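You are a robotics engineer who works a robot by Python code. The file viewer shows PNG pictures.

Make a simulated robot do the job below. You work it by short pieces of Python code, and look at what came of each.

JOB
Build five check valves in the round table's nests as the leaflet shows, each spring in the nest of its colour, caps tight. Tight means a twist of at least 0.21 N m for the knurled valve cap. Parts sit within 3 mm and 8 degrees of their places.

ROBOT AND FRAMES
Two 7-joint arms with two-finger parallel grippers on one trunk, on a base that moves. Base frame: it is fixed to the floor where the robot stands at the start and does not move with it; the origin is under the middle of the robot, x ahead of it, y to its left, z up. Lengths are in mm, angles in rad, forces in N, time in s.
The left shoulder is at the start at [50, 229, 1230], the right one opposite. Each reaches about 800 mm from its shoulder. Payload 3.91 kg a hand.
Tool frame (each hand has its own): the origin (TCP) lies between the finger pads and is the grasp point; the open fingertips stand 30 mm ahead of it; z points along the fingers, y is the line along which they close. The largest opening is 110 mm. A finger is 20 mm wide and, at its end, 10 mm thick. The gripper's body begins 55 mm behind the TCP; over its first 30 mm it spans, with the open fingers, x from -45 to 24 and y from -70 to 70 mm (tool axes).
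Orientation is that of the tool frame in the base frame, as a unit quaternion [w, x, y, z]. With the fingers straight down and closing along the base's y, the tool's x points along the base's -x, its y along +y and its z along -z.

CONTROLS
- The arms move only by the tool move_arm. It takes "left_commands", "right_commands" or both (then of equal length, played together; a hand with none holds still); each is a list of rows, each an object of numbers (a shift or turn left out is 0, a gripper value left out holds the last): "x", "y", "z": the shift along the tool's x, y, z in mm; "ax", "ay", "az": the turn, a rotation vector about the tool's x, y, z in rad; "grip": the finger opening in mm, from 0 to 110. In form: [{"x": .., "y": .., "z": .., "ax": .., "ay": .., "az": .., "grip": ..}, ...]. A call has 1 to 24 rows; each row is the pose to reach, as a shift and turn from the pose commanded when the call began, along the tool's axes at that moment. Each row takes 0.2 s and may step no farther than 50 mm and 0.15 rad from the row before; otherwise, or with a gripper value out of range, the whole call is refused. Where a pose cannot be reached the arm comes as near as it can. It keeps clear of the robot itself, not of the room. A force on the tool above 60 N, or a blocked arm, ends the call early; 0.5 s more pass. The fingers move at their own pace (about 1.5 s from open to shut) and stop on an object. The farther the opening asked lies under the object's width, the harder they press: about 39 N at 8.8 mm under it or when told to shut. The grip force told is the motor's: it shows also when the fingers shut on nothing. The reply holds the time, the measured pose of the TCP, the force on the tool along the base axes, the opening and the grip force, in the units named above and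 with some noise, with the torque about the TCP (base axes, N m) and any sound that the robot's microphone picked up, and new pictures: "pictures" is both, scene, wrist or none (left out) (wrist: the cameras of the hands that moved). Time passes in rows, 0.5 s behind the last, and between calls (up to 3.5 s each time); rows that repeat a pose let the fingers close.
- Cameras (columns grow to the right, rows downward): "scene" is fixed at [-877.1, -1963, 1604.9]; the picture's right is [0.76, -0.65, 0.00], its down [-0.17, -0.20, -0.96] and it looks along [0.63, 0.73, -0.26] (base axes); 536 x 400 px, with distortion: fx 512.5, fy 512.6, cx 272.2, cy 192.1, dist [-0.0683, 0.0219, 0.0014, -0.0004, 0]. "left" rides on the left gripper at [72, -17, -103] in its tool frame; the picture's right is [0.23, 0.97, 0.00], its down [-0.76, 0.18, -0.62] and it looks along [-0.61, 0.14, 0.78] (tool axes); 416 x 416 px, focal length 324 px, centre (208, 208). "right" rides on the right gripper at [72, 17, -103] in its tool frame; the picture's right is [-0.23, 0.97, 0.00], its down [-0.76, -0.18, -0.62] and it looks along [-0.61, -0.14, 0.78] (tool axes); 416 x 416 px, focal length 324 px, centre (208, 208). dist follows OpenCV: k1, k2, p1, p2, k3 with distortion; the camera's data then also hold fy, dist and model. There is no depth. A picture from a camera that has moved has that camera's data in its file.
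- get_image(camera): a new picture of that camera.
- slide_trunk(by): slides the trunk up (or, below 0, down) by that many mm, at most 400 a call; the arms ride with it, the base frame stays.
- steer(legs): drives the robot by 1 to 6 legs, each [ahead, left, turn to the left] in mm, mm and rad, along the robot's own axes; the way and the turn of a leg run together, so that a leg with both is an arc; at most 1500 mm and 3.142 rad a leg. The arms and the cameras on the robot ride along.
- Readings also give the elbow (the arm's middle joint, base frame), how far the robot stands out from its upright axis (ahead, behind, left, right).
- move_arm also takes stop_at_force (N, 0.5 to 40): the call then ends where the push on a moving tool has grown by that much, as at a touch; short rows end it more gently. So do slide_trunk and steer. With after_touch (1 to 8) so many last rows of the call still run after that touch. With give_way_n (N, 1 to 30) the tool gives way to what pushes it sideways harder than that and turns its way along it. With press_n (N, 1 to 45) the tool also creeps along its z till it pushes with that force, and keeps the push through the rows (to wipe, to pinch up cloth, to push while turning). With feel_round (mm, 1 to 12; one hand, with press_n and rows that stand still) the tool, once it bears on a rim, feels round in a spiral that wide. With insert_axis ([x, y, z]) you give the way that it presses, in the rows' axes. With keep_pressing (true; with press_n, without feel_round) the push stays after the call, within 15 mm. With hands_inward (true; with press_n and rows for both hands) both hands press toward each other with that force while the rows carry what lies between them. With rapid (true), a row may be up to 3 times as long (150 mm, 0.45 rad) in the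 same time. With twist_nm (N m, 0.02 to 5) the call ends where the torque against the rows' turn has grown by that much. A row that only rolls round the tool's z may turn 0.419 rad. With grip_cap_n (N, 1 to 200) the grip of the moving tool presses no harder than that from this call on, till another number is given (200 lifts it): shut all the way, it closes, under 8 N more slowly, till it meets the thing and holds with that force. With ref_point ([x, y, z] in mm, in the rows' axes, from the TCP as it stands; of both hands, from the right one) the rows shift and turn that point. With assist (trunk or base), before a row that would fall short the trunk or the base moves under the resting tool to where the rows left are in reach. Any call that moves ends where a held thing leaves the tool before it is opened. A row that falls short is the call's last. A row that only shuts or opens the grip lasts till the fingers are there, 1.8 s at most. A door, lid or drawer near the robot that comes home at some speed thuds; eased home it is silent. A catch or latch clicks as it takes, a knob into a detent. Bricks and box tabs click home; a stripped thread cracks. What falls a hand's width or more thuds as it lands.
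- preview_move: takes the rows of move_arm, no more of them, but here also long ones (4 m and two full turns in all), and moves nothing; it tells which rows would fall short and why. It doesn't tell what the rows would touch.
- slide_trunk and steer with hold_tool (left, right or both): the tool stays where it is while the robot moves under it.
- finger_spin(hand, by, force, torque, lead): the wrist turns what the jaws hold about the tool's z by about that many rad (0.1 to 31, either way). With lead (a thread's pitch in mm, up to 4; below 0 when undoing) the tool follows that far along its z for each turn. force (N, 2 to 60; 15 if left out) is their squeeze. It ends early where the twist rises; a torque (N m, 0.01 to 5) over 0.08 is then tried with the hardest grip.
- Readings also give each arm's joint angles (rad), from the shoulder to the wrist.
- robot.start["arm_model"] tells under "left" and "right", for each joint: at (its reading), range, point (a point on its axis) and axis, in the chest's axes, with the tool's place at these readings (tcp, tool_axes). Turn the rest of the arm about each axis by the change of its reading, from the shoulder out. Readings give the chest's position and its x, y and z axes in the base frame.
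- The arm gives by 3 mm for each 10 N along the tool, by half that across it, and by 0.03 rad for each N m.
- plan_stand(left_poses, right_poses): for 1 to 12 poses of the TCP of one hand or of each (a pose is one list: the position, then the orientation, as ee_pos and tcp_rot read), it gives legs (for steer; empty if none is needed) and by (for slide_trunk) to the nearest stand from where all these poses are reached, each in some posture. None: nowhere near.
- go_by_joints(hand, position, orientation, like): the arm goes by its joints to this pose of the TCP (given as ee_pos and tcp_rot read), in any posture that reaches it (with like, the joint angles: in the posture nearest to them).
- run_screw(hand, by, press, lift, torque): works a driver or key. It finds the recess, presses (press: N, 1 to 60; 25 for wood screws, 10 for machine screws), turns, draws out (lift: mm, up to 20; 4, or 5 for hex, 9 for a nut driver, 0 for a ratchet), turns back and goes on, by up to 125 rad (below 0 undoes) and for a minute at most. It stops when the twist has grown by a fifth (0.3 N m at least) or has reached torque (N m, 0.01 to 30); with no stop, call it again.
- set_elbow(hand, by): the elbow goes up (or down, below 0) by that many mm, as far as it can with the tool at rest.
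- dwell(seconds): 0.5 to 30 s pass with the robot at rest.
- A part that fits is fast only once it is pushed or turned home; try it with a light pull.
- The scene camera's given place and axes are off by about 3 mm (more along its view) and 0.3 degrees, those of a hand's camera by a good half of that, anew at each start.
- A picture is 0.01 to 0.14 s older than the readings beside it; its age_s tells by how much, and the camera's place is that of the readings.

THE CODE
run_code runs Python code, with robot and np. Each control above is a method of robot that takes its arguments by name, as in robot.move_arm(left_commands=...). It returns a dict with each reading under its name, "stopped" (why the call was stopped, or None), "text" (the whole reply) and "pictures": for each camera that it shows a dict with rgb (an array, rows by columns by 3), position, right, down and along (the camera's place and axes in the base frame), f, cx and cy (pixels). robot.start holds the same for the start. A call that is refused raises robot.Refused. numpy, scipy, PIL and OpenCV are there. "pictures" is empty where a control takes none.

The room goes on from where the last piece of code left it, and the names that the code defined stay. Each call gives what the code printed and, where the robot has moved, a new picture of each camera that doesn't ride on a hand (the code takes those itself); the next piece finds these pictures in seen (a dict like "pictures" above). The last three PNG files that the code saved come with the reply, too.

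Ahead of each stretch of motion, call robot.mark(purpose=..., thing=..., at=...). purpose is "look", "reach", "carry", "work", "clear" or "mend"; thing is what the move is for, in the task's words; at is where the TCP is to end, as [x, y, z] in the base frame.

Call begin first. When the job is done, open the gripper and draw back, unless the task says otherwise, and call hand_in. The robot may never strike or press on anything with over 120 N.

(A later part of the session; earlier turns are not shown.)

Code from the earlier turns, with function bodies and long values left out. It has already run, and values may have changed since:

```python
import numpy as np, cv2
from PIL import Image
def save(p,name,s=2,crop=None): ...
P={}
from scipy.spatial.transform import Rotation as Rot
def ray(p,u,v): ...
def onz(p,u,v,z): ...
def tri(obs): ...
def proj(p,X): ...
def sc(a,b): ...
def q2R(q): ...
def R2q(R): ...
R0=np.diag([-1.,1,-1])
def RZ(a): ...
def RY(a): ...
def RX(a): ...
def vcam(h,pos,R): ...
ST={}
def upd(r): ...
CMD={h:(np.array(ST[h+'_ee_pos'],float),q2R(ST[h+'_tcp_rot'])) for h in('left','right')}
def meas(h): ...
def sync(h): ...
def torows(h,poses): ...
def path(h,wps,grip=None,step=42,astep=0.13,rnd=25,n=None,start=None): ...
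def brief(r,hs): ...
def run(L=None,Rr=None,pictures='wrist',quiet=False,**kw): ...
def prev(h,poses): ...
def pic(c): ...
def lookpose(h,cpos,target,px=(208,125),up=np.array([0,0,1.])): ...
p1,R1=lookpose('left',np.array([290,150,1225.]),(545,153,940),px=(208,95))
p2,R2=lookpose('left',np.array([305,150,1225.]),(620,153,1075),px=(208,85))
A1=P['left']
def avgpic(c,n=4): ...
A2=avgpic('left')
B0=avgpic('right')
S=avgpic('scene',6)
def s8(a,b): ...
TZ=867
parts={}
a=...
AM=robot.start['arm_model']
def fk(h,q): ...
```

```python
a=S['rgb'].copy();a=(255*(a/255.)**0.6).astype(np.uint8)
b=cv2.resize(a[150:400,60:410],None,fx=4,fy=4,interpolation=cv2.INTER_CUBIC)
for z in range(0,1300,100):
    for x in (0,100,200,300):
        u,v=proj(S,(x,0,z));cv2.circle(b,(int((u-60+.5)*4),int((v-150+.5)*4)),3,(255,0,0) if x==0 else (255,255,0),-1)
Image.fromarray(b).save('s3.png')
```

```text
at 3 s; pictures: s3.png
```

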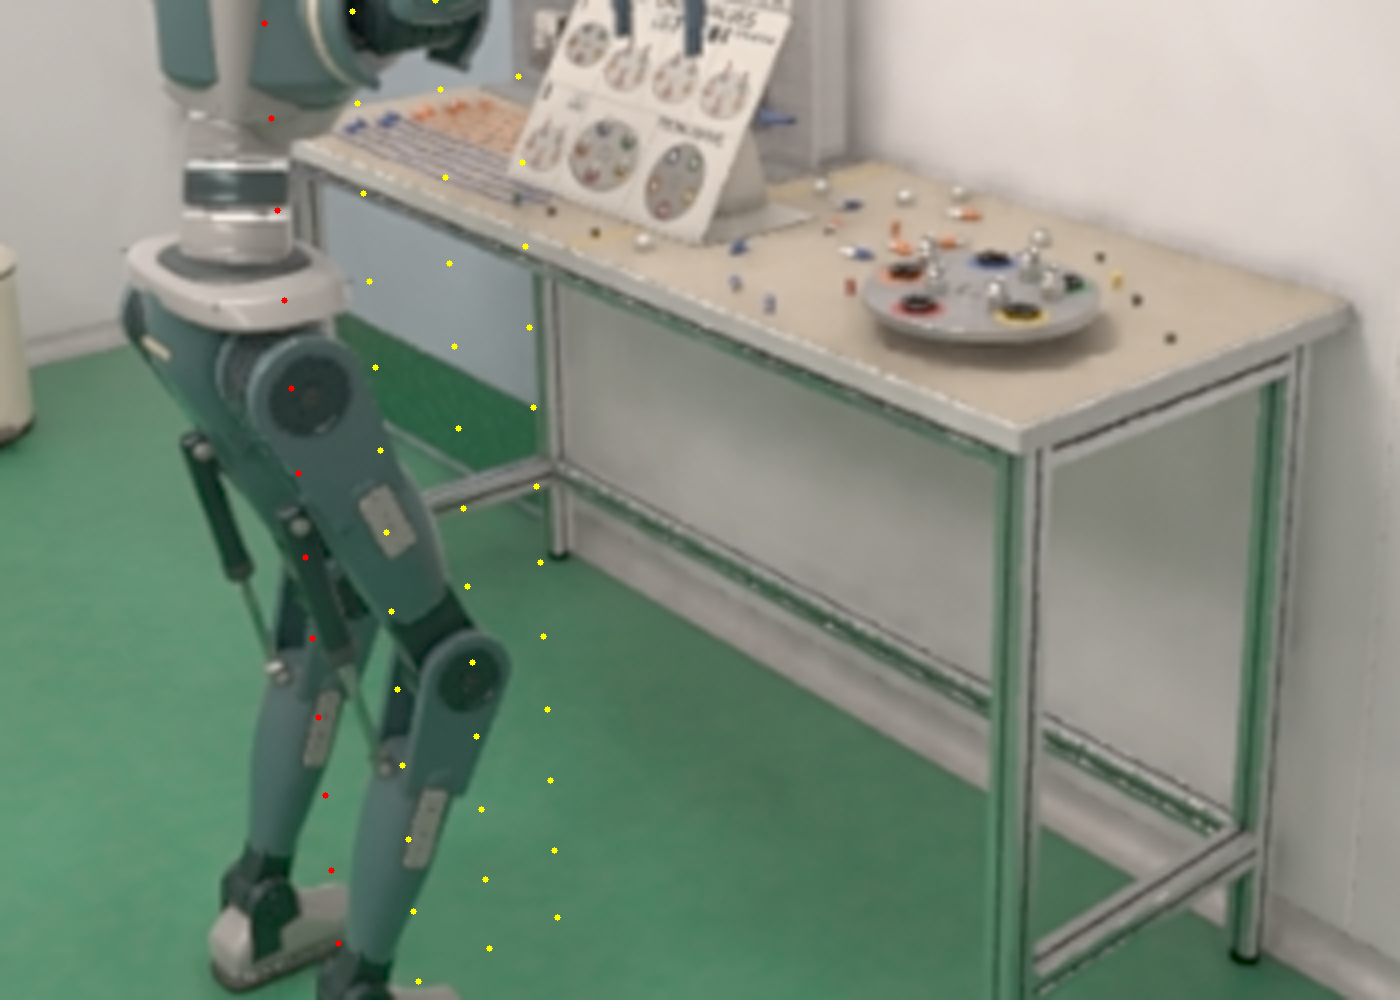

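```python
for i in range(4):
    r=robot.get_image(camera='right');p=r['pictures']['right'];print(p['position'].tolist(),p['along'].tolist(),p['age_s'],p['rgb'][200,100])
print(r['text'],r['taken'])
from scipy.optimize import least_squares
def ik(h,p,R,chest,q0,hd=0,wel=None):
    m=AM[h];lo,hi=np.array(m['range']).T;Rh=RZ(hd)
    pl=Rh.T@(np.array(p)-chest);Rl=Rh.T@R
    def f(q):
        a,B,pts,_=fk(h,q);e=[(a-pl)/100,Rot.from_matrix(B@Rl.T).as_rotvec()*3,(q-q0)*0.01]
        return np.concatenate(e)
    s=least_squares(f,np.clip(q0,lo+.03,hi-.03),bounds=(lo+.02,hi-.02),max_nfev=60)
    a,B,pts,_=fk(h,s.x);return s.x,np.linalg.norm(a-pl),np.degrees(Rot.from_matrix(B@Rl.T).magnitude()),pts@Rh.T+chest
def D(yaw): return RZ(yaw)@R0
np.set_printoptions(precision=2,suppress=True)
ch=np.array([215,-290,1230.])
qr=np.array(ST['right_joint angles']);ql=np.array(ST['left_joint angles'])
for n,p in [('red',(483,-469,945)),('blue',(640,-415,945)),('yel',(545,-555,945)),('pop1',(837,-401,903)),('pop3',(687,-641,903)),('sblue',(431,-290,905))]:
    for yaw in(0,40,80):
        q,e,a,pts=ik('right',p,D(yaw),ch,qr);print(n,yaw,q,round(e,1),round(a,1),pts[3].round())
```

```text
[219.4, -280.6, 1300.6] [0.6084, -0.1403, -0.7811] 0.03 [53 70 86]
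[219.4, -280.6, 1300.6] [0.6084, -0.1403, -0.7811] 0.03 [49 65 80]
[219.4, -280.6, 1300.6] [0.6084, -0.1403, -0.7811] 0.03 [48 65 79]
[219.4, -280.6, 1300.6] [0.6084, -0.1403, -0.7811] 0.03 [46 61 76]
taken 
red 0 [-1.12  2.48  0.64  2.46 -1.85  0.9  -1.42] 0.0 0.0 [ 498. -701. 1326.]
red 40 [-1.08  2.51  0.6   2.46 -1.84  0.86 -2.11] 0.0 0.0 [ 500. -692. 1336.]
red 80 [-1.06  2.55  0.57  2.46 -1.84  0.82 -2.79] 0.0 0.0 [ 502. -684. 1344.]
blue 0 [-1.13  2.55  0.78  1.99 -1.42  0.88 -1.94] 42.8 4.0 [ 510. -681. 1329.]
blue 40 [-1.13  2.55  0.78  1.99 -1.42  0.88 -2.64] 42.8 4.0 [ 510. -681. 1329.]
blue 80 [-1.13  2.55  0.77  2.14 -1.69  0.86 -2.98] 48.3 9.4 [ 510. -681. 1329.]
yel 0 [-0.92  2.28  0.4   2.26 -1.64  0.82 -1.97] 0.0 0.0 [ 442. -749. 1341.]
yel 40 [-0.92  2.29  0.38  2.26 -1.63  0.81 -2.66] 0.0 0.0 [ 444. -746. 1344.]
yel 80 [-0.86  2.55  0.18  2.34 -1.87  0.54 -2.98] 17.9 4.5 [ 473. -690. 1385.]
pop1 0 [-1.13  2.55  0.72  1.65 -1.22  0.76 -2.34] 155.4 13.3 [ 510. -682. 1329.]
pop1 40 [-1.13  2.55  0.73  1.67 -1.26  0.76 -2.98] 155.2 13.4 [ 510. -682. 1329.]
pop1 80 [-1.13  2.55  0.66  1.89 -1.85  0.62 -2.98] 153.7 24.5 [ 510. -683. 1328.]
pop3 0 [-1.13  2.48  0.32  1.57 -1.01  0.68 -2.74] 0.0 0.0 [ 498. -704. 1319.]
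pop3 40 [-1.13  2.39  0.43  1.75 -1.46  0.71 -2.98] 24.1 7.0 [ 482. -726. 1312.]
pop3 80 [-1.04  2.55  0.06  1.91 -2.07  0.26 -2.98] 49.5 15.3 [ 497. -692. 1342.]
sblue 0 [-1.13  2.55  0.82  2.49 -1.73  0.79 -1.34] 132.8 11.5 [ 510. -681. 1330.]
sblue 40 [-1.13  2.55  0.82  2.49 -1.73  0.79 -2.04] 132.8 11.5 [ 510. -681. 1330.]
sblue 80 [-1.13  2.55  0.82  2.49 -1.73  0.79 -2.73] 132.8 11.5 [ 510. -681. 1330.]
at 3 s; pictures: none, as the robot has not moved
```

```python
rng=np.random.default_rng(0)
def allik(h,p,R,chest,n=40,hd=0):
    lo,hi=np.array(AM[h]['range']).T;out=[]
    for i in range(n):
        q,e,a,pts=ik(h,p,R,chest,rng.uniform(lo,hi),hd)
        if e<1 and a<1: out.append((np.min(np.minimum(q-lo,hi-q)),q,pts[3]))
    out.sort(key=lambda x:-x[0]);return out
for m,q,el in allik('right',(565,-465,960),D(0),ch,40)[:20]: print(round(m,2),q,el.round())
print()
for m,q,el in allik('left',(565,-465,960),D(-30),ch,40)[:12]: print(round(m,2),q,el.round())
def pl(p,R): return [float(x) for x in p]+R2q(R)
nests=[(483,-469),(543,-383),(640,-415),(645,-520),(545,-555)]
r=robot.plan_stand(right_poses=[pl((x,y,945),D(0)) for x,y in nests]+[pl((837,-401,903),D(0)),pl((687,-641,903),D(0))]);print(r['text'])
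r=robot.plan_stand(right_poses=[pl((x,y,945),D(0)) for x,y in nests]+[pl((837,-401,903),D(0)),pl((687,-641,903),D(0)),pl((431,-290,905),D(60))],left_poses=[pl((645,-520,960),D(-45)),pl((430,234,905),D(30))]);print(r['text'])
```

```text
0.32 [ 1.34  0.89 -1.6   2.19  1.33 -1.48  1.31] [ 469. -748. 1181.]
0.32 [ 1.5   0.88 -1.78  2.19  1.37 -1.38  1.33] [ 476. -746. 1210.]
0.32 [ 1.85  0.78 -2.18  2.19 -1.65  1.12 -1.77] [ 492. -725. 1282.]
0.32 [ 1.09  0.88 -1.32  2.19 -1.89  1.64 -1.88] [ 456. -745. 1136.]
0.32 [ 1.09  0.88 -1.33  2.19 -1.89  1.64 -1.88] [ 456. -745. 1136.]
0.15 [ 0.78  0.78 -0.96  2.19  1.12 -1.86  1.17] [ 436. -725. 1073.]
0.14 [ 0.77  0.78 -0.96  2.19  1.12 -1.86  1.17] [ 436. -725. 1072.]
0.03 [-1.06  2.53  0.68  2.19 -1.53  0.87 -1.77] [ 501. -687. 1343.]
0.02 [-1.05  2.55  0.66  2.19  1.62 -0.85  1.38] [ 501. -683. 1347.]
0.02 [-1.05  2.55  0.66  2.19 -1.52  0.85 -1.77] [ 501. -683. 1347.]
0.02 [-1.13  2.47  0.76  2.19 -1.58  0.95 -1.76] [ 498. -701. 1324.]
0.02 [-1.05  2.55  0.66  2.19  1.62 -0.85  1.38] [ 501. -683. 1347.]
0.02 [ 0.63  0.69 -0.79  2.19  1.02 -1.99  1.1 ] [ 423. -705. 1038.]
0.02 [ 0.63  0.69 -0.79  2.19  1.02 -1.99  1.1 ] [ 423. -705. 1038.]
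0.02 [ 0.63  0.69 -0.79  2.19  1.02 -1.99  1.1 ] [ 423. -705. 1038.]
0.02 [ 0.63  0.69 -0.79  2.19  1.02 -1.99  1.1 ] [ 423. -705. 1038.]

0.08 [ 1.61 -0.32 -1.87  1.3  -1.45  1.28 -2.07] [ 553. -177. 1234.]
0.08 [ 1.62 -0.33 -1.89  1.3   1.71 -1.26  1.07] [ 553. -178. 1239.]
0.04 [ 1.72 -0.36 -1.99  1.3  -1.29  1.16 -2.09] [ 547. -188. 1265.]
0.02 [ 0.85 -0.38 -1.1   1.3   0.65 -1.96  0.8 ] [ 483. -193. 1052.]
0.02 [ 1.77 -0.38 -2.04  1.3  -1.22  1.11 -2.11] [ 542. -193. 1276.]
0.02 [ 0.85 -0.38 -1.1   1.3   0.65 -1.96  0.8 ] [ 483. -193. 1052.]
0.02 [ 1.77 -0.38 -2.04  1.3   1.92 -1.11  1.03] [ 542. -193. 1276.]
0.02 [ 1.77 -0.38 -2.04  1.3  -1.22  1.11 -2.11] [ 542. -193. 1276.]
0.02 [ 1.77 -0.38 -2.04  1.3  -1.22  1.11 -2.11] [ 542. -193. 1276.]
0.02 [ 0.85 -0.38 -1.1   1.3   0.65 -1.96  0.8 ] [ 483. -193. 1052.]
0.02 [ 0.85 -0.38 -1.1   1.3   0.65 -1.96  0.8 ] [ 483. -193. 1052.]
0.02 [ 0.85 -0.38 -1.1   1.3   0.65 -1.96  0.8 ] [ 483. -193. 1052.]
legs: [[225.0, -75.0, 0.0], [0.0, 0.0, 0.262]]
by: -100.0
legs: None
by: None
at 3 s; pictures: scene
```

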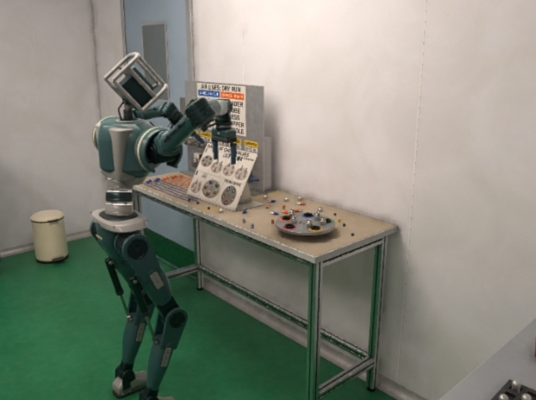

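```python
np.set_printoptions(precision=1,suppress=True)
LOG=[]
def shot(h,tag,n=6):
    p=avgpic(h,n);p['tcp']=meas(h);p['w']=ST[h+'_grip_width'];p['hand']=h;p['tag']=tag;p['cmd']=CMD[h];LOG.append(p);return p
B0['tcp']=meas('right');B0['hand']='right';B0['tag']='start';B0['w']=110;LOG.append(B0)
wl=(np.array([260,420,1040.]),D(45))
prev('left',[(wl[0],wl[1],None)])
robot.mark(purpose='reach',thing='poppets left of the round table',at=[410,80,1040])
run(L=path('left',[wl]),pictures='none')
robot.mark(purpose='reach',thing='valve bodies on the round table',at=[442,-636,1197])
r=upd(robot.steer(legs=[[150,-340,0]]));print(r['text'])
sync('left');sync('right')
L1=shot('left','L1');R1=shot('right','R1')
save(L1['rgb'][::-1,::-1][150:],'l.png',3);save(R1['rgb'][::-1,::-1][150:],'r.png',3)
for p in(L1,R1): print(p['tcp'][1].T@(p['position']-p['tcp'][0]))
```

```text
every row is in reach
left pos [ 258.4  418.4 1037.1] zaxis [0.0, 0.0, -1.0] yaw 45.0 F [0.0, 0.2, -0.5] T [0.0, 0.01, -0.02] w 109.8 gf 0.0
  | left joints allow a turn about the tool's z of: [4.189, -1.745]
t: 9.4
left_ee_pos: [409.1, 87.4, 1037.7]
left_tcp_rot: [-0.001, -0.385, 0.923, 0.001]
left_ft_force: [0.4, -0.1, 0.3]
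left_wrist_torque: [0.0, 0.0, 0.01]
left_grip_width: 109.8
left_gripper_force: 0.0
left_joint angles: [1.527, 1.859, -1.541, 2.313, 1.571, -1.557, 1.239]
left_elbow: [127.8, 199.8, 1233.1]
right_ee_pos: [444.4, -627.8, 1197.6]
right_tcp_rot: [0.0, -0.002, 1.0, 0.001]
right_ft_force: [0.8, -0.2, -0.4]
right_wrist_torque: [-0.01, -0.02, 0.0]
right_grip_width: 110.0
right_gripper_force: 0.1
right_joint angles: [0.038, 2.115, 0.356, 2.258, -0.909, 1.501, -2.389]
right_elbow: [218.0, -821.4, 1396.8]
trunk travel left (down, up): [-449.0, 54.0]
robot x, y, heading: [151.0, -334.1, 0.005]
stands out: [340.0, 295.0, 591.0, 566.0]
chest position: [150.2, -330.4, 1229.7]
chest axes: [[1.0, 0.0029, -0.0001], [-0.0029, 1.0, 0.0005], [0.0001, -0.0005, 1.0]]
[  73.1  -14.6 -103.5]
[  73.4   17.  -103.8]
at 9 s; pictures: scene, l.png, r.png
```

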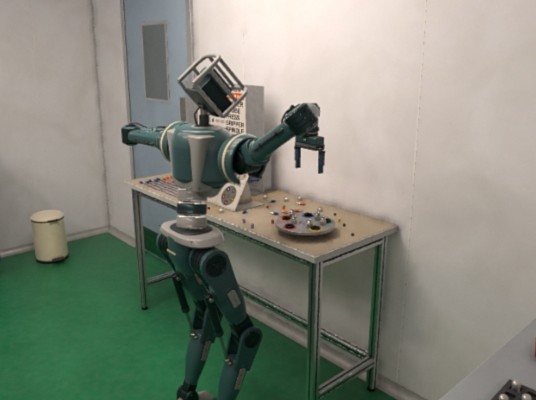

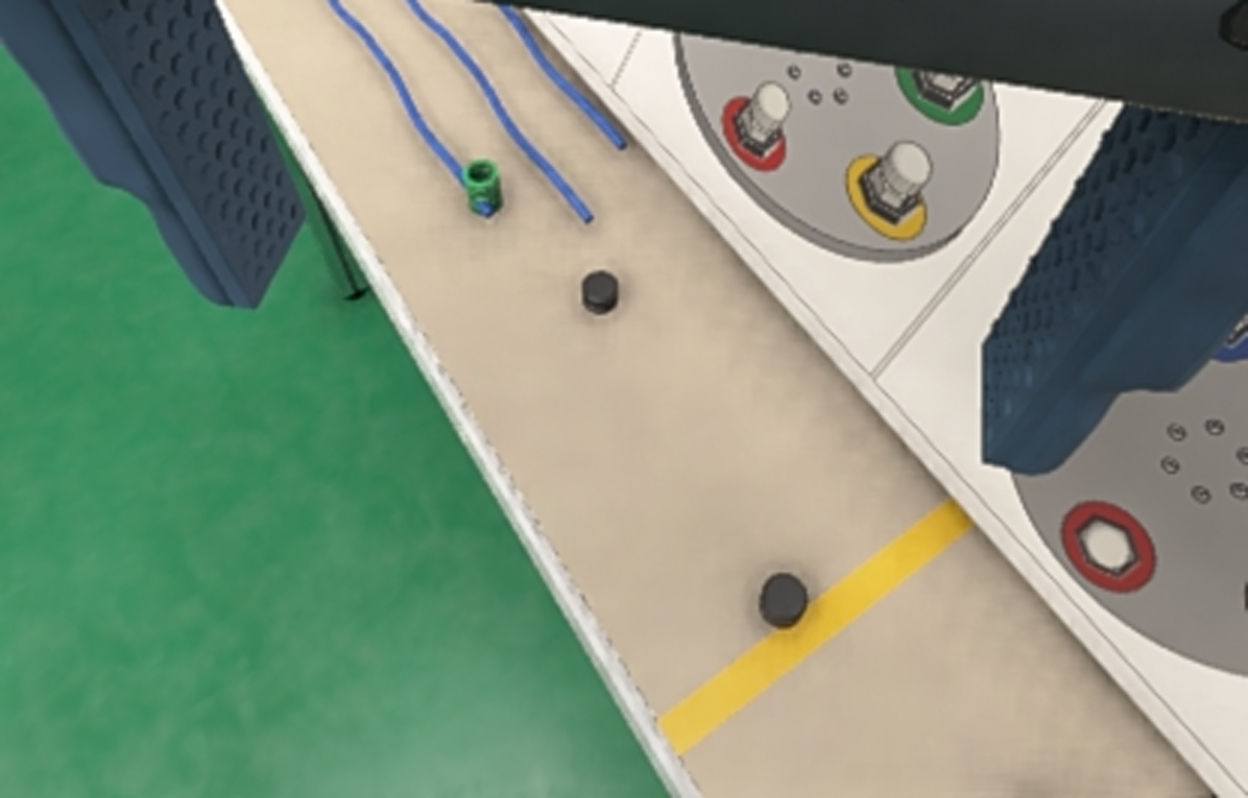

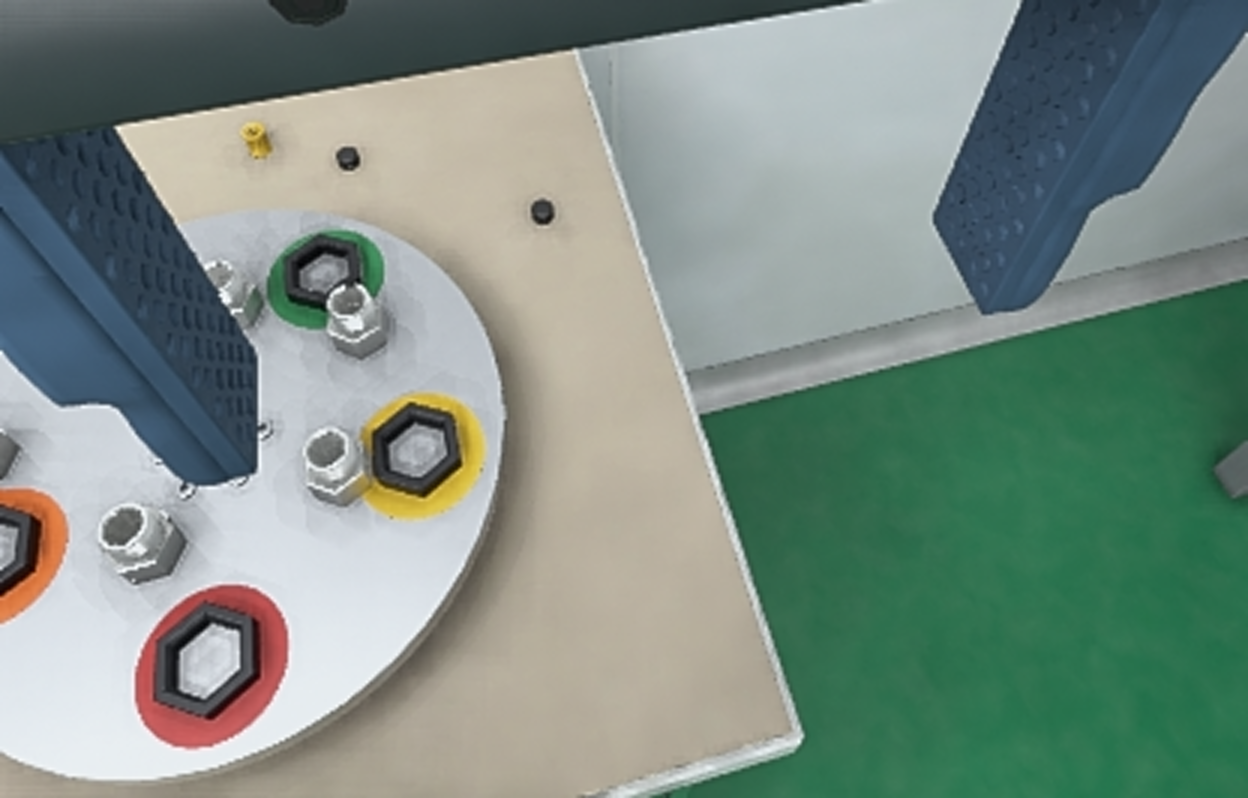

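```python
for h in('left','right'):
    p=pic(h);print(p['position'],LOG[-2 if h=='left' else -1]['position'])
    a,B,pts,_=fk(h,ST[h+'_joint angles']);print(np.array(ST['chest axes']).T@a+ST['chest position'],ST[h+'_ee_pos'],CMD[h][0])
sv=(np.array([455,-445,1110.]),D(0))
r=robot.preview_move(right_commands=torows('right',[(sv[0],sv[1],None)]));print(r['text'],r.keys())
r=robot.preview_move(right_commands=torows('right',[(sv[0],sv[1],None),(np.array([640,-415,960.]),D(0),None),(np.array([751,-536,905.]),D(-10),None)]));print(r['text'])
ch=np.array(ST['chest position'])
for m,q,el in allik('right',sv[0],sv[1],ch,40)[:14]: print(round(m,2),q.round(2).tolist(),el.round())
save(L1['rgb'][::-1,::-1][150:],'l.png',10,(130,35,230,115))
```

```text
[ 368.3   25.1 1141.2] [ 368.3   25.1 1141.2]
[ 407.8   89.2 1038.3] [409.1, 87.4, 1037.7] [ 409.1   87.4 1037.7]
[ 370.9 -611.3 1301.4] [ 370.9 -611.3 1301.4]
[ 442.8 -626.2 1197.7] [444.4, -627.8, 1197.6] [ 444.4 -627.8 1197.6]
every row is in reach dict_keys(['stopped', 'text', 'every row is in reach', 'pictures'])
right hand would fall short: row 2, 3 (row 2: joint 1, 2 at its end (1 is at the shoulder); short by 149.0 mm and 0.0 rad; another posture of the arm reaches the last pose; with assist the robot looks for a place from which the rows are in reach)
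0.22 [1.65, 0.69, -1.37, 2.29, 1.78, -1.72, 1.62] [ 450. -742. 1252.]
0.22 [1.95, 0.7, -1.68, 2.29, -1.27, 1.49, -1.58] [ 433. -744. 1320.]
0.22 [2.48, 0.52, -2.22, 2.29, 2.14, -1.05, 1.35] [ 381. -701. 1439.]
0.22 [2.01, 0.69, -1.74, 2.29, 1.9, -1.44, 1.55] [ 429. -743. 1333.]
0.22 [1.81, 0.71, -1.54, 2.29, -1.31, 1.59, -1.55] [ 442. -745. 1289.]
0.09 [-0.97, 2.48, 1.23, 2.29, 1.96, -1.31, 1.5] [ 415. -735. 1369.]
0.02 [2.78, 0.22, -2.55, 2.29, -0.57, 0.74, -2.18] [ 323. -615. 1510.]
0.02 [-0.79, 2.55, 1.05, 2.29, 2.05, -1.17, 1.43] [ 397. -719. 1409.]
0.02 [1.33, 0.6, -1.05, 2.29, 1.68, -1.99, 1.67] [ 461. -719. 1177.]
0.02 [-0.79, 2.55, 1.05, 2.29, 2.05, -1.17, 1.43] [ 397. -719. 1409.]
0.02 [1.33, 0.6, -1.05, 2.29, 1.68, -1.99, 1.67] [ 461. -719. 1177.]
0.02 [-0.79, 2.55, 1.05, 2.29, -1.09, 1.17, -1.72] [ 397. -719. 1409.]
0.02 [1.33, 0.6, -1.05, 2.29, -1.47, 1.99, -1.48] [ 461. -719. 1177.]
0.02 [1.33, 0.6, -1.05, 2.29, 1.68, -1.99, 1.67] [ 461. -719. 1177.]
at 9 s; pictures: scene, l.png
```

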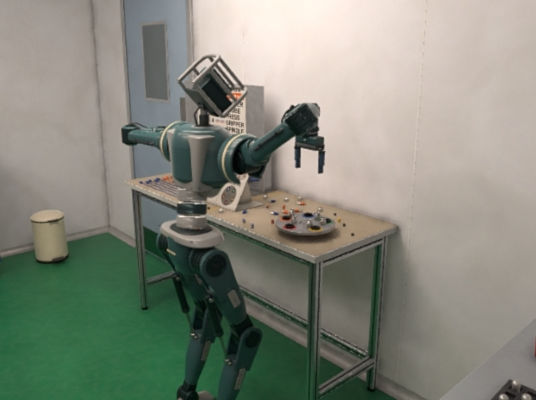

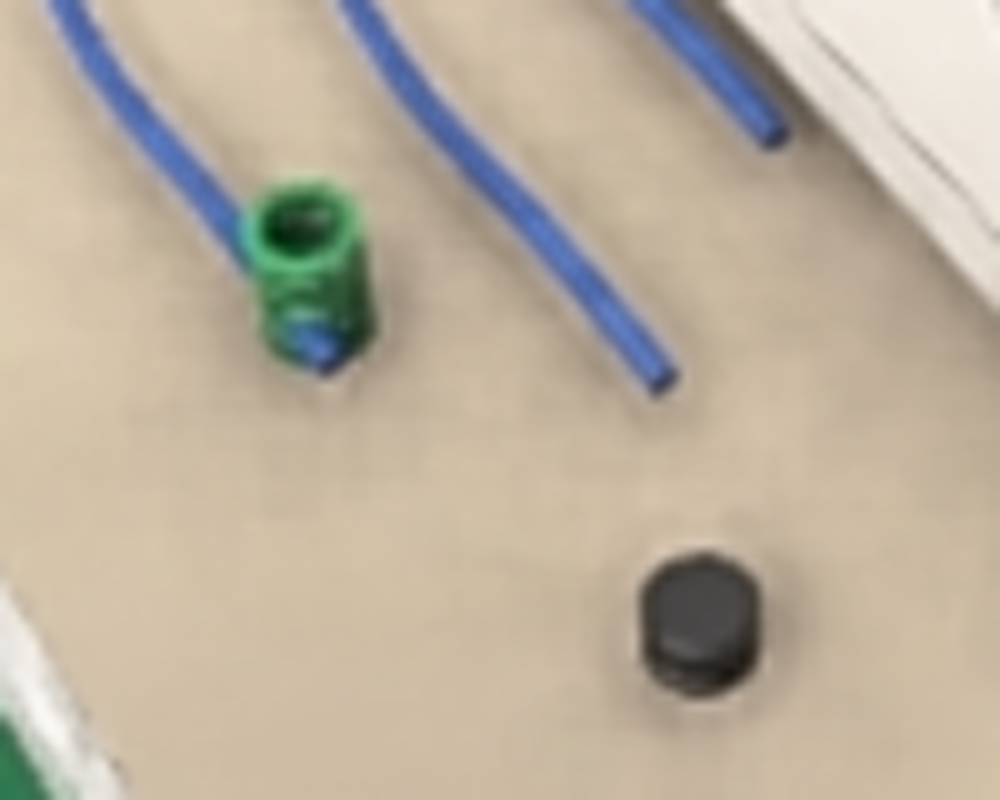

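```python
robot.mark(purpose='reach',thing='valve bodies on the round table',at=sv[0].tolist())
r=upd(robot.go_by_joints(hand='right',position=sv[0].tolist(),orientation=R2q(sv[1]),like=[1.8,0.71,-1.54,2.29,-1.31,1.59,-1.55]))
CMD['right']=sv;brief(r,['right']);print(ST['right_joint angles'],ST['chest position'])
R2=shot('right','R2')
def show(p,name='r.png',s=3): save(p['rgb'][::-1,::-1][150:],name,s)
show(R2);print(R2['tcp'][1].T@(R2['position']-R2['tcp'][0]),R2['position'])
```

```text
right pos [ 455.  -445.4 1109.8] zaxis [0.002, 0.002, -1.0] yaw 0.2 F [-0.6, 0.4, 0.5] T [-0.02, 0.03, 0.0] w 110.0 gf 0.0
[1.785, 0.71, -1.52, 2.3, -1.325, 1.6, -1.543] [151.3, -331.5, 1230.8]
[  73.    17.2 -103.8] [ 381.7 -428.7 1213.5]
at 13 s; pictures: scene, r.png
```

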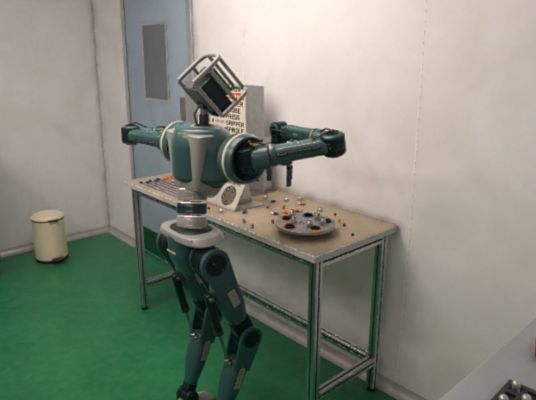

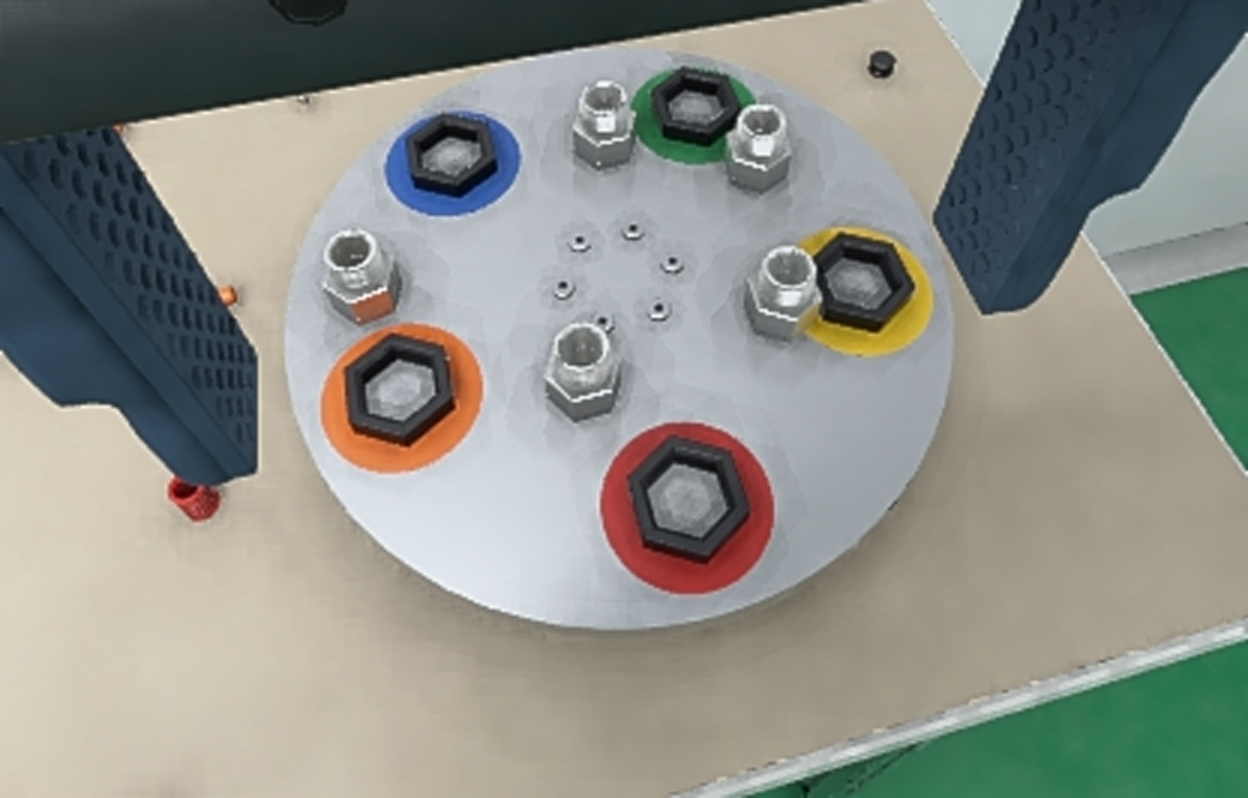

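```python
from scipy.ndimage import map_coordinates,gaussian_filter
CAL={'right':np.zeros(6),'left':np.zeros(6)}   # rotation (cam axes, rad) and shift (cam axes, mm)
def camR(p):
    M=np.array([p['right'],p['down'],p['along']]).T;U,_,V=np.linalg.svd(M);return U@V
def cam(p,cal=None):
    c=CAL[p['hand']] if cal is None else cal;M=camR(p)
    return np.array(p['position'])+M@c[3:6],M@Rot.from_rotvec(c[:3]).as_matrix()
CX=207.5
def pj(p,X,cal=None):
    o,M=cam(p,cal);d=(np.asarray(X,float)-o)@M
    return CX+p['f']*d[...,:2]/d[...,2:3]
def bp(p,uv,z,cal=None):
    o,M=cam(p,cal);uv=np.asarray(uv,float);d=np.concatenate([(uv-CX)/p['f'],np.ones(uv.shape[:-1]+(1,))],-1)@M.T
    return o+d*((z-o[2])/d[...,2:3])
def sp(x,y,s=3): return np.array([415-((x+.5)/s-.5),415-150-((y+.5)/s-.5)])
def circ(c,r,z,n=72,a0=0,a1=360):
    a=np.radians(np.linspace(a0,a1,n,endpoint=False));return np.c_[c[0]+r*np.cos(a),c[1]+r*np.sin(a),np.full(n,z)]
def ortho(p,c,z,half=40,ppm=8):
    g=(np.arange(int(2*half*ppm))+.5)/ppm-half;Y,X=np.meshgrid(c[1]-g,c[0]-g)
    uv=pj(p,np.dstack([X,Y,np.full_like(X,z)])).astype(np.float32)
    return cv2.remap(p['rgb'],uv[...,0],uv[...,1],cv2.INTER_CUBIC)
def edges(p,X,Xo,img,w=2.5,sign=0,thr=4):
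    """subpixel edge along projected outward direction; returns uv, ok, strength"""
    a=pj(p,X);n=pj(p,Xo)-a;n/=np.linalg.norm(n,axis=1)[:,None]
    t=np.arange(-w-.5,w+.51,.1);q=a[:,None]+t[None,:,None]*n[:,None]
    if img.ndim==2: img=img[...,None]
    v=np.stack([map_coordinates(img[...,k],[q[...,1],q[...,0]],order=3,mode='nearest') for k in range(img.shape[2])],-1)
    g=v[:,10:]-v[:,:-10];tt=t[5:-5]
    g=np.linalg.norm(g,axis=-1) if sign==0 else sign*g[...,0]
    i=g.argmax(1);s=g[np.arange(len(i)),i]
    ok=(i>0)&(i<g.shape[1]-1)&(s>thr)&(a.min(1)>3)&(a.max(1)<412)
    return a+tt[i][:,None]*n,ok,s
for n,(x,y) in dict(red=(687,508),orange=(401,398),blue=(453,164),green=(694,115),yellow=(864,291)).items():
    print(n,bp(R2,sp(x,y),905))
def tri2(obs):
    f=lambda X:np.concatenate([pj(p,X)-uv for p,uv in obs]);s=least_squares(f,[550,-450,900]);return s.x,s.fun
print(tri2([(R2,sp(687,508)),(R1,sp(212,666)),(B0,np.array([75+416/8-.5,165+270/8-.5]))]))
print(tri2([(R2,sp(580,347)),(R1,sp(124,525)),(B0,np.array([75+597/8-.5,165+543/8-.5]))]))
print(tri2([(R2,sp(788,268)),(R1,sp(329,448)),(B0,np.array([75+256/8-.5,165+651/8-.5]))]))
print(tri2([(R2,sp(881,61)),(R1,sp(542,209))]))
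```

```text
red [ 484.5 -472.   905. ]
orange [ 543.1 -386.5  905. ]
blue [ 642.5 -416.   905. ]
green [ 646.1 -519.2  905. ]
yellow [ 547.6 -557.   905. ]
(array([ 490.1, -474.6,  889.8]), array([-0.3,  0.6,  0.4,  0. , -0.1, -1. ]))
(array([ 540.5, -449.8,  921.1]), array([-0.6,  0.8,  0.6,  0.1,  0.1, -1.4]))
(array([ 554.8, -528.6,  920.4]), array([-0.7,  0.5,  0.5,  0.2,  0.4, -1. ]))
(array([ 704.8, -639.5,  853. ]), array([-0. , -0.1,  0. ,  0.1]))
at 13 s; pictures: none, as the robot has not moved
```

```python
NM=['red','orange','blue','green','yellow']
zp=890.;NC={n:bp(R2,sp(x,y),zp)[:2] for n,(x,y) in zip(NM,[(687,508),(401,398),(453,164),(694,115),(864,291)])}
rr=np.linalg.norm(bp(R2,sp(601,508),zp)[:2]-NC['red']);print(rr)
def chroma(p):
    a=p['rgb'].astype(float);return a.max(2)-a.min(2)
def ringobs(p,w=2.5,names=NM):
    out=[];ch=chroma(p);a=p['rgb'].astype(float)
    for n in names:
        X=circ(NC[n],rr,zp,90);Xo=circ(NC[n],rr+1,zp,90)
        uv,ok,s=edges(p,X,Xo,a,w,0,15)
        nn=pj(p,Xo)-pj(p,X);nn/=np.linalg.norm(nn,axis=1)[:,None]
        samp=lambda im,q:map_coordinates(im,[q[:,1],q[:,0]],order=1,mode='nearest')
        ok&=(samp(ch,uv-2*nn)>50)&(samp(ch,uv+2.5*nn)<35)&(samp(a.mean(2),uv+2.5*nn)>120)
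        if ok.sum()>8: out.append((p,n,uv[ok]))
    return out
def fitrings(views,free_cal=True,w=2.5):
    global zp,rr
    obs=[o for p in views for o in ringobs(p,w)]
    def f(x):
        cal=np.r_[x[12:15],CAL['right'][3:]];e=[]
        for p,n,uv in obs:
            i=NM.index(n);X=bp(p,uv,x[10],cal);e.append(np.linalg.norm(X[:,:2]-x[2*i:2*i+2],axis=1)-x[11])
        return np.r_[np.concatenate(e),x[12:15]/0.004*0.4]
    x0=np.r_[np.concatenate([NC[n] for n in NM]),zp,rr,CAL['right'][:3]]
    s=least_squares(f,x0,loss='soft_l1',f_scale=.3,x_scale=[1]*12+[.003]*3);x=s.x
    for i,n in enumerate(NM): NC[n]=x[2*i:2*i+2]
    zp,rr=x[10:12];CAL['right'][:3]=x[12:15]
    print('zp %.2f rr %.2f'%(zp,rr),np.degrees(x[12:15]).round(2).tolist(),'rms %.2f'%np.sqrt(np.mean(s.fun**2)),len(s.fun),{n:NC[n].round(2).tolist() for n in NM})
for w in(3,2,1.5): fitrings([B0,R1,R2],w=w)
C=np.mean([NC[n] for n in NM],0);print(C,[(round(np.linalg.norm(NC[n]-C),2),round(np.degrees(np.arctan2(*(NC[n]-C)[::-1])),2)) for n in NM])
print(tri2([(R2,sp(580,347)),(R1,sp(124,525)),(B0,np.array([75+597/8-.5,165+543/8-.5]))]))
print(tri2([(R2,sp(881,61)),(R1,sp(542,209))]))
Image.fromarray(ortho(R2,C,zp+9,130,4.5)).save('o.png')
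```

```text
28.70415256211219
zp 888.78 rr 28.86 [0.42, 0.17, 0.15] rms 0.36 723 {'red': [489.17, -472.59], 'orange': [550.44, -383.1], 'blue': [654.24, -413.62], 'green': [657.13, -522.4], 'yellow': [555.11, -558.46]}
zp 888.85 rr 28.86 [0.4, 0.17, 0.15] rms 0.34 768 {'red': [489.31, -472.58], 'orange': [550.57, -383.1], 'blue': [654.38, -413.64], 'green': [657.33, -522.36], 'yellow': [555.28, -558.51]}
zp 888.87 rr 28.86 [0.4, 0.17, 0.16] rms 0.31 775 {'red': [489.34, -472.56], 'orange': [550.6, -383.09], 'blue': [654.42, -413.62], 'green': [657.38, -522.33], 'yellow': [555.33, -558.5]}
[ 581.4 -470. ] [(np.float64(92.11), np.float64(-178.42)), (np.float64(92.23), np.float64(109.52)), (np.float64(92.25), np.float64(37.69)), (np.float64(92.23), np.float64(-34.55)), (np.float64(92.25), np.float64(-106.42))]
(array([ 538.5, -447.7,  919.9]), array([-0.2,  0.4,  0.2, -0. ,  0. , -0.6]))
(array([ 702.1, -637.2,  850.8]), array([-0., -0.,  0.,  0.]))
at 13 s; pictures: o.png
```

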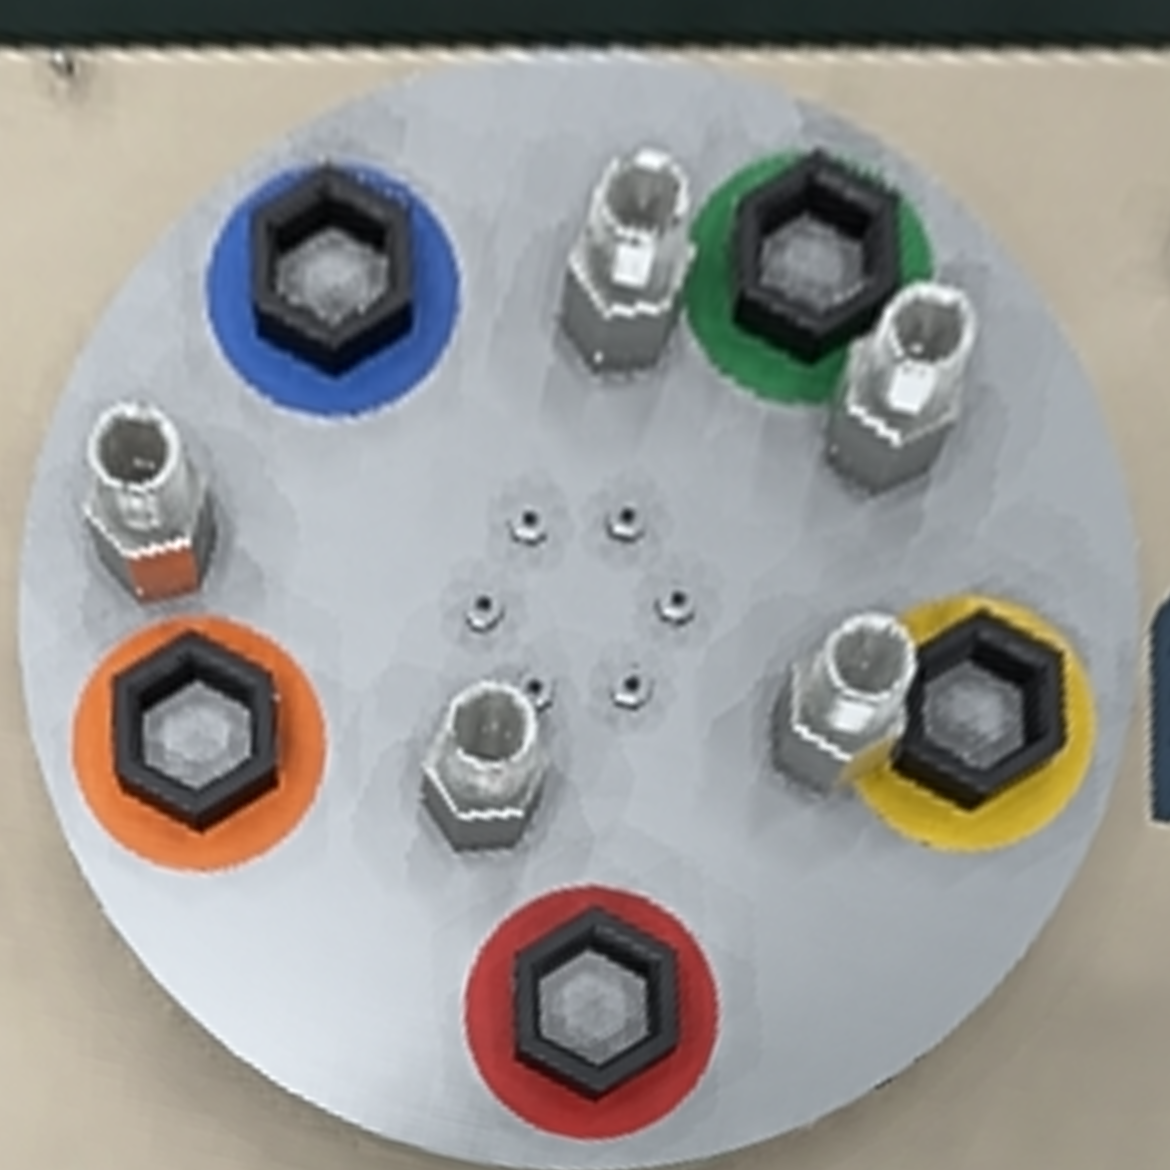

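```python
def hexa(c,af,z,yaw,closed=True):
    # yaw: tool yaw whose closing axis is normal to a flat -> vertices at yaw+60k
    a=np.radians(yaw+60*np.arange(7 if closed else 6));r=af/np.sqrt(3);return np.c_[c[0]+r*np.cos(a),c[1]+r*np.sin(a),np.full(len(a),z)]
def tile(p,X,curves=(),half=30,size=400,gam=1.0):
    c=pj(p,X);s=size/(2*half)
    M=np.array([[-s,0,size/2+s*c[0]],[0,-s,size/2+s*c[1]]])
    im=cv2.warpAffine(p['rgb'],M,(size,size),flags=cv2.INTER_CUBIC)
    if gam!=1: im=(255*(im/255.)**gam).astype(np.uint8)
    for cv_,col in curves:
        uv=pj(p,cv_) if cv_.shape[1]==3 else cv_
        q=uv@M[:,:2].T+M[:,2]
        if cv_.shape[1]==3: cv2.polylines(im,[(q*16).astype(np.int32)],True,col,1,cv2.LINE_AA,4)
        else:
            for a in q: cv2.circle(im,(int(a[0]*16),int(a[1]*16)),20,col,-1,cv2.LINE_AA,4)
    return im
def grid(ts,cols,name='o.png'):
    ts=list(ts)
    while len(ts)%cols: ts.append(np.zeros_like(ts[0]))
    Image.fromarray(np.vstack([np.hstack(ts[i:i+cols]) for i in range(0,len(ts),cols)])).save(name)
RED=(255,0,0);GRN=(0,255,0);BLU=(0,128,255);YEL=(255,255,0)
BD={k:bp(R2,sp(*v),920)[:2] for k,v in dict(b1=(580,347),b2=(788,268),b3=(350,249),b4=(603,98),b5=(760,122)).items()}
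print(BD)
BY=dict(b1=33,b2=0,b3=37,b4=37,b5=10)
def bodyc(c,yaw,z0=None,af=24,hh=19,H=31,ro=10,ri=7.8):
    z0=zp if z0 is None else z0
    return [(hexa(c,af,z0,yaw),RED),(hexa(c,af,z0+hh,yaw),GRN),(circ(c,ro,z0+H),BLU),(circ(c,ri,z0+H),YEL)]
grid([tile(p,np.r_[BD[k],905],bodyc(BD[k],BY[k]),half=22,size=300) for p in(R2,R1,B0) for k in BD],5)
```

```text
{'b1': array([ 538.1, -447.4]), 'b2': array([ 552. , -525.8]), 'b3': array([ 596., -374.]), 'b4': array([ 647.4, -479. ]), 'b5': array([ 620.2, -537.3])}
at 13 s; pictures: o.png
```

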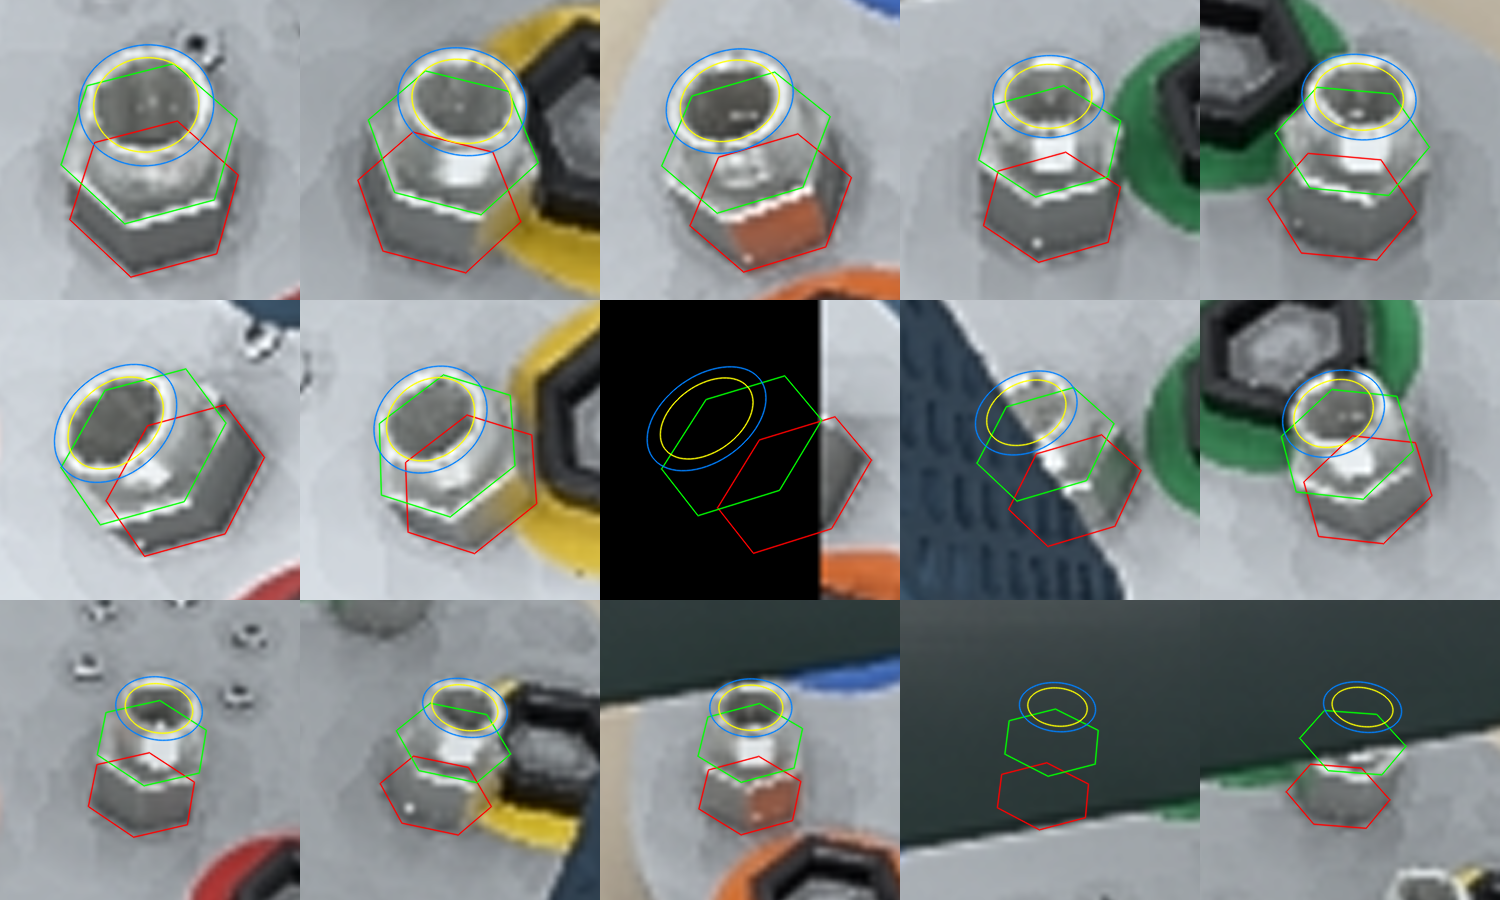

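```python
def hexpts(c,af,z,yaw,n=9,m=0.72):
    a=np.radians(yaw+30+60*np.arange(6));N=np.c_[np.cos(a),np.sin(a)];T=np.c_[-np.sin(a),np.cos(a)]
    t=np.linspace(-m,m,n)*af/2/np.sqrt(3)
    xy=np.array(c[:2])+N[:,None]*af/2+T[:,None]*t[None,:,None];xy=xy.reshape(-1,2)
    Nn=np.repeat(N,n,0);return np.c_[xy,np.full(len(xy),z)],np.c_[Nn,np.zeros(len(xy))],np.repeat(np.arange(6),n)
def gray(p): return p['rgb'].astype(float).mean(2)
def ridge(p,X,Xo,img,w=2.5,thr=10):
    a=pj(p,X);n=pj(p,Xo)-a;n/=np.linalg.norm(n,axis=1)[:,None]
    t=np.arange(-w,w+.01,.1);q=a[:,None]+t[None,:,None]*n[:,None]
    v=map_coordinates(gaussian_filter(img,.6),[q[...,1],q[...,0]],order=3,mode='nearest');i=v.argmax(1)
    return a+t[i][:,None]*n,(i>0)&(i<len(t)-1)&(v.max(1)-np.maximum(v[:,0],v[:,-1])>thr)
def facing(p,X,N,m=0.15):
    d=(cam(p)[0]-X)[:,:2];d/=np.linalg.norm(d,axis=1)[:,None];return (d*N[:,:2]).sum(1)>m
def hexres(X,c,af,yaw,k):
    a=np.radians(yaw+30+60*k);return (X[:,0]-c[0])*np.cos(a)+(X[:,1]-c[1])*np.sin(a)-af/2
G=dict(af=23.8,hh=18.,H=31.5,ri=7.7,rm=8.8)
def bodyobs(p,c,yaw,z0,w=2.5,bottom=True):
    g=gray(p);o=[]
    if bottom:
        X,N,k=hexpts(c,G['af'],z0,yaw);f=facing(p,X,N,.3);uv,ok,s=edges(p,X,X+N,g,w,1,8);ok&=f;o.append(('bot',uv[ok],k[ok]))
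    X,N,k=hexpts(c,G['af'],z0+G['hh'],yaw);f=facing(p,X,N,.3);uv,ok,s=edges(p,X,X+N,g,w,-1,20);ok&=f;o.append(('top',uv[ok],k[ok]))
    X=circ(c,G['ri'],z0+G['H'],48);uv,ok,s=edges(p,X,circ(c,G['ri']+1,z0+G['H'],48),g,w,1,20);o.append(('in',uv[ok],None))
    return o
def bodyres(p,o,c,yaw,z0,g=G,cal=None):
    e=[]
    for t,uv,k in o:
        if not len(uv): continue
        if t=='bot': e.append(hexres(bp(p,uv,z0,cal),c,g['af'],yaw,k))
        if t=='top': e.append(hexres(bp(p,uv,z0+g['hh'],cal),c,g['af'],yaw,k))
        if t=='in': e.append(np.linalg.norm(bp(p,uv,z0+g['H'],cal)[:,:2]-c,axis=1)-g['ri'])
    return np.concatenate(e)
V=dict(b1=[R2,R1,B0],b2=[R2,R1,B0],b3=[R2,B0],b4=[R2],b5=[R2,R1])
for it,w in enumerate((2.5,2,1.5)):
    ob=[(k,p,bodyobs(p,BD[k],BY[k],zp,w)) for k in BD for p in V[k]];K=list(BD)
    def f(x):
        g=dict(af=x[15],hh=x[16],H=x[17],ri=x[18])
        return np.concatenate([bodyres(p,o,x[3*K.index(k):][:2],x[3*K.index(k)+2],zp,g) for k,p,o in ob])
    s=least_squares(f,np.r_[np.concatenate([np.r_[BD[k],BY[k]] for k in K]),G['af'],G['hh'],G['H'],G['ri']],loss='soft_l1',f_scale=.3);x=s.x
    for i,k in enumerate(K): BD[k]=x[3*i:3*i+2];BY[k]=x[3*i+2]
    G.update(af=x[15],hh=x[16],H=x[17],ri=x[18])
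print(x.round(2).tolist(),np.sqrt(np.mean(s.fun**2)))
def nestc(c,yaw=1.6,h=10,ao=36.5,ai=28,af=24.6): return [(hexa(c,ao,zp,yaw),RED),(hexa(c,ao,zp+h,yaw),GRN),(hexa(c,ai,zp+h,yaw),BLU),(hexa(c,af,zp,yaw),YEL)]
grid([tile(R2,np.r_[BD[k],905],bodyc(BD[k],BY[k],af=G['af'],hh=G['hh'],H=G['H'],ri=G['ri']),half=22,size=300) for k in BD]+[tile(R2,np.r_[NC[k],zp+5],nestc(NC[k]),half=26,size=300,gam=.55) for k in NM]+[tile(R2,np.r_[NC[k],zp+5],half=26,size=300,gam=.55) for k in NM],5)
```

```text
[538.28, -447.63, 33.27, 551.94, -525.85, -1.39, 595.45, -373.86, 42.68, 647.63, -479.05, 33.21, 620.6, -538.38, -5.59, 23.74, 16.05, 31.07, 7.17] 0.5209127675710101
at 13 s; pictures: o.png
```

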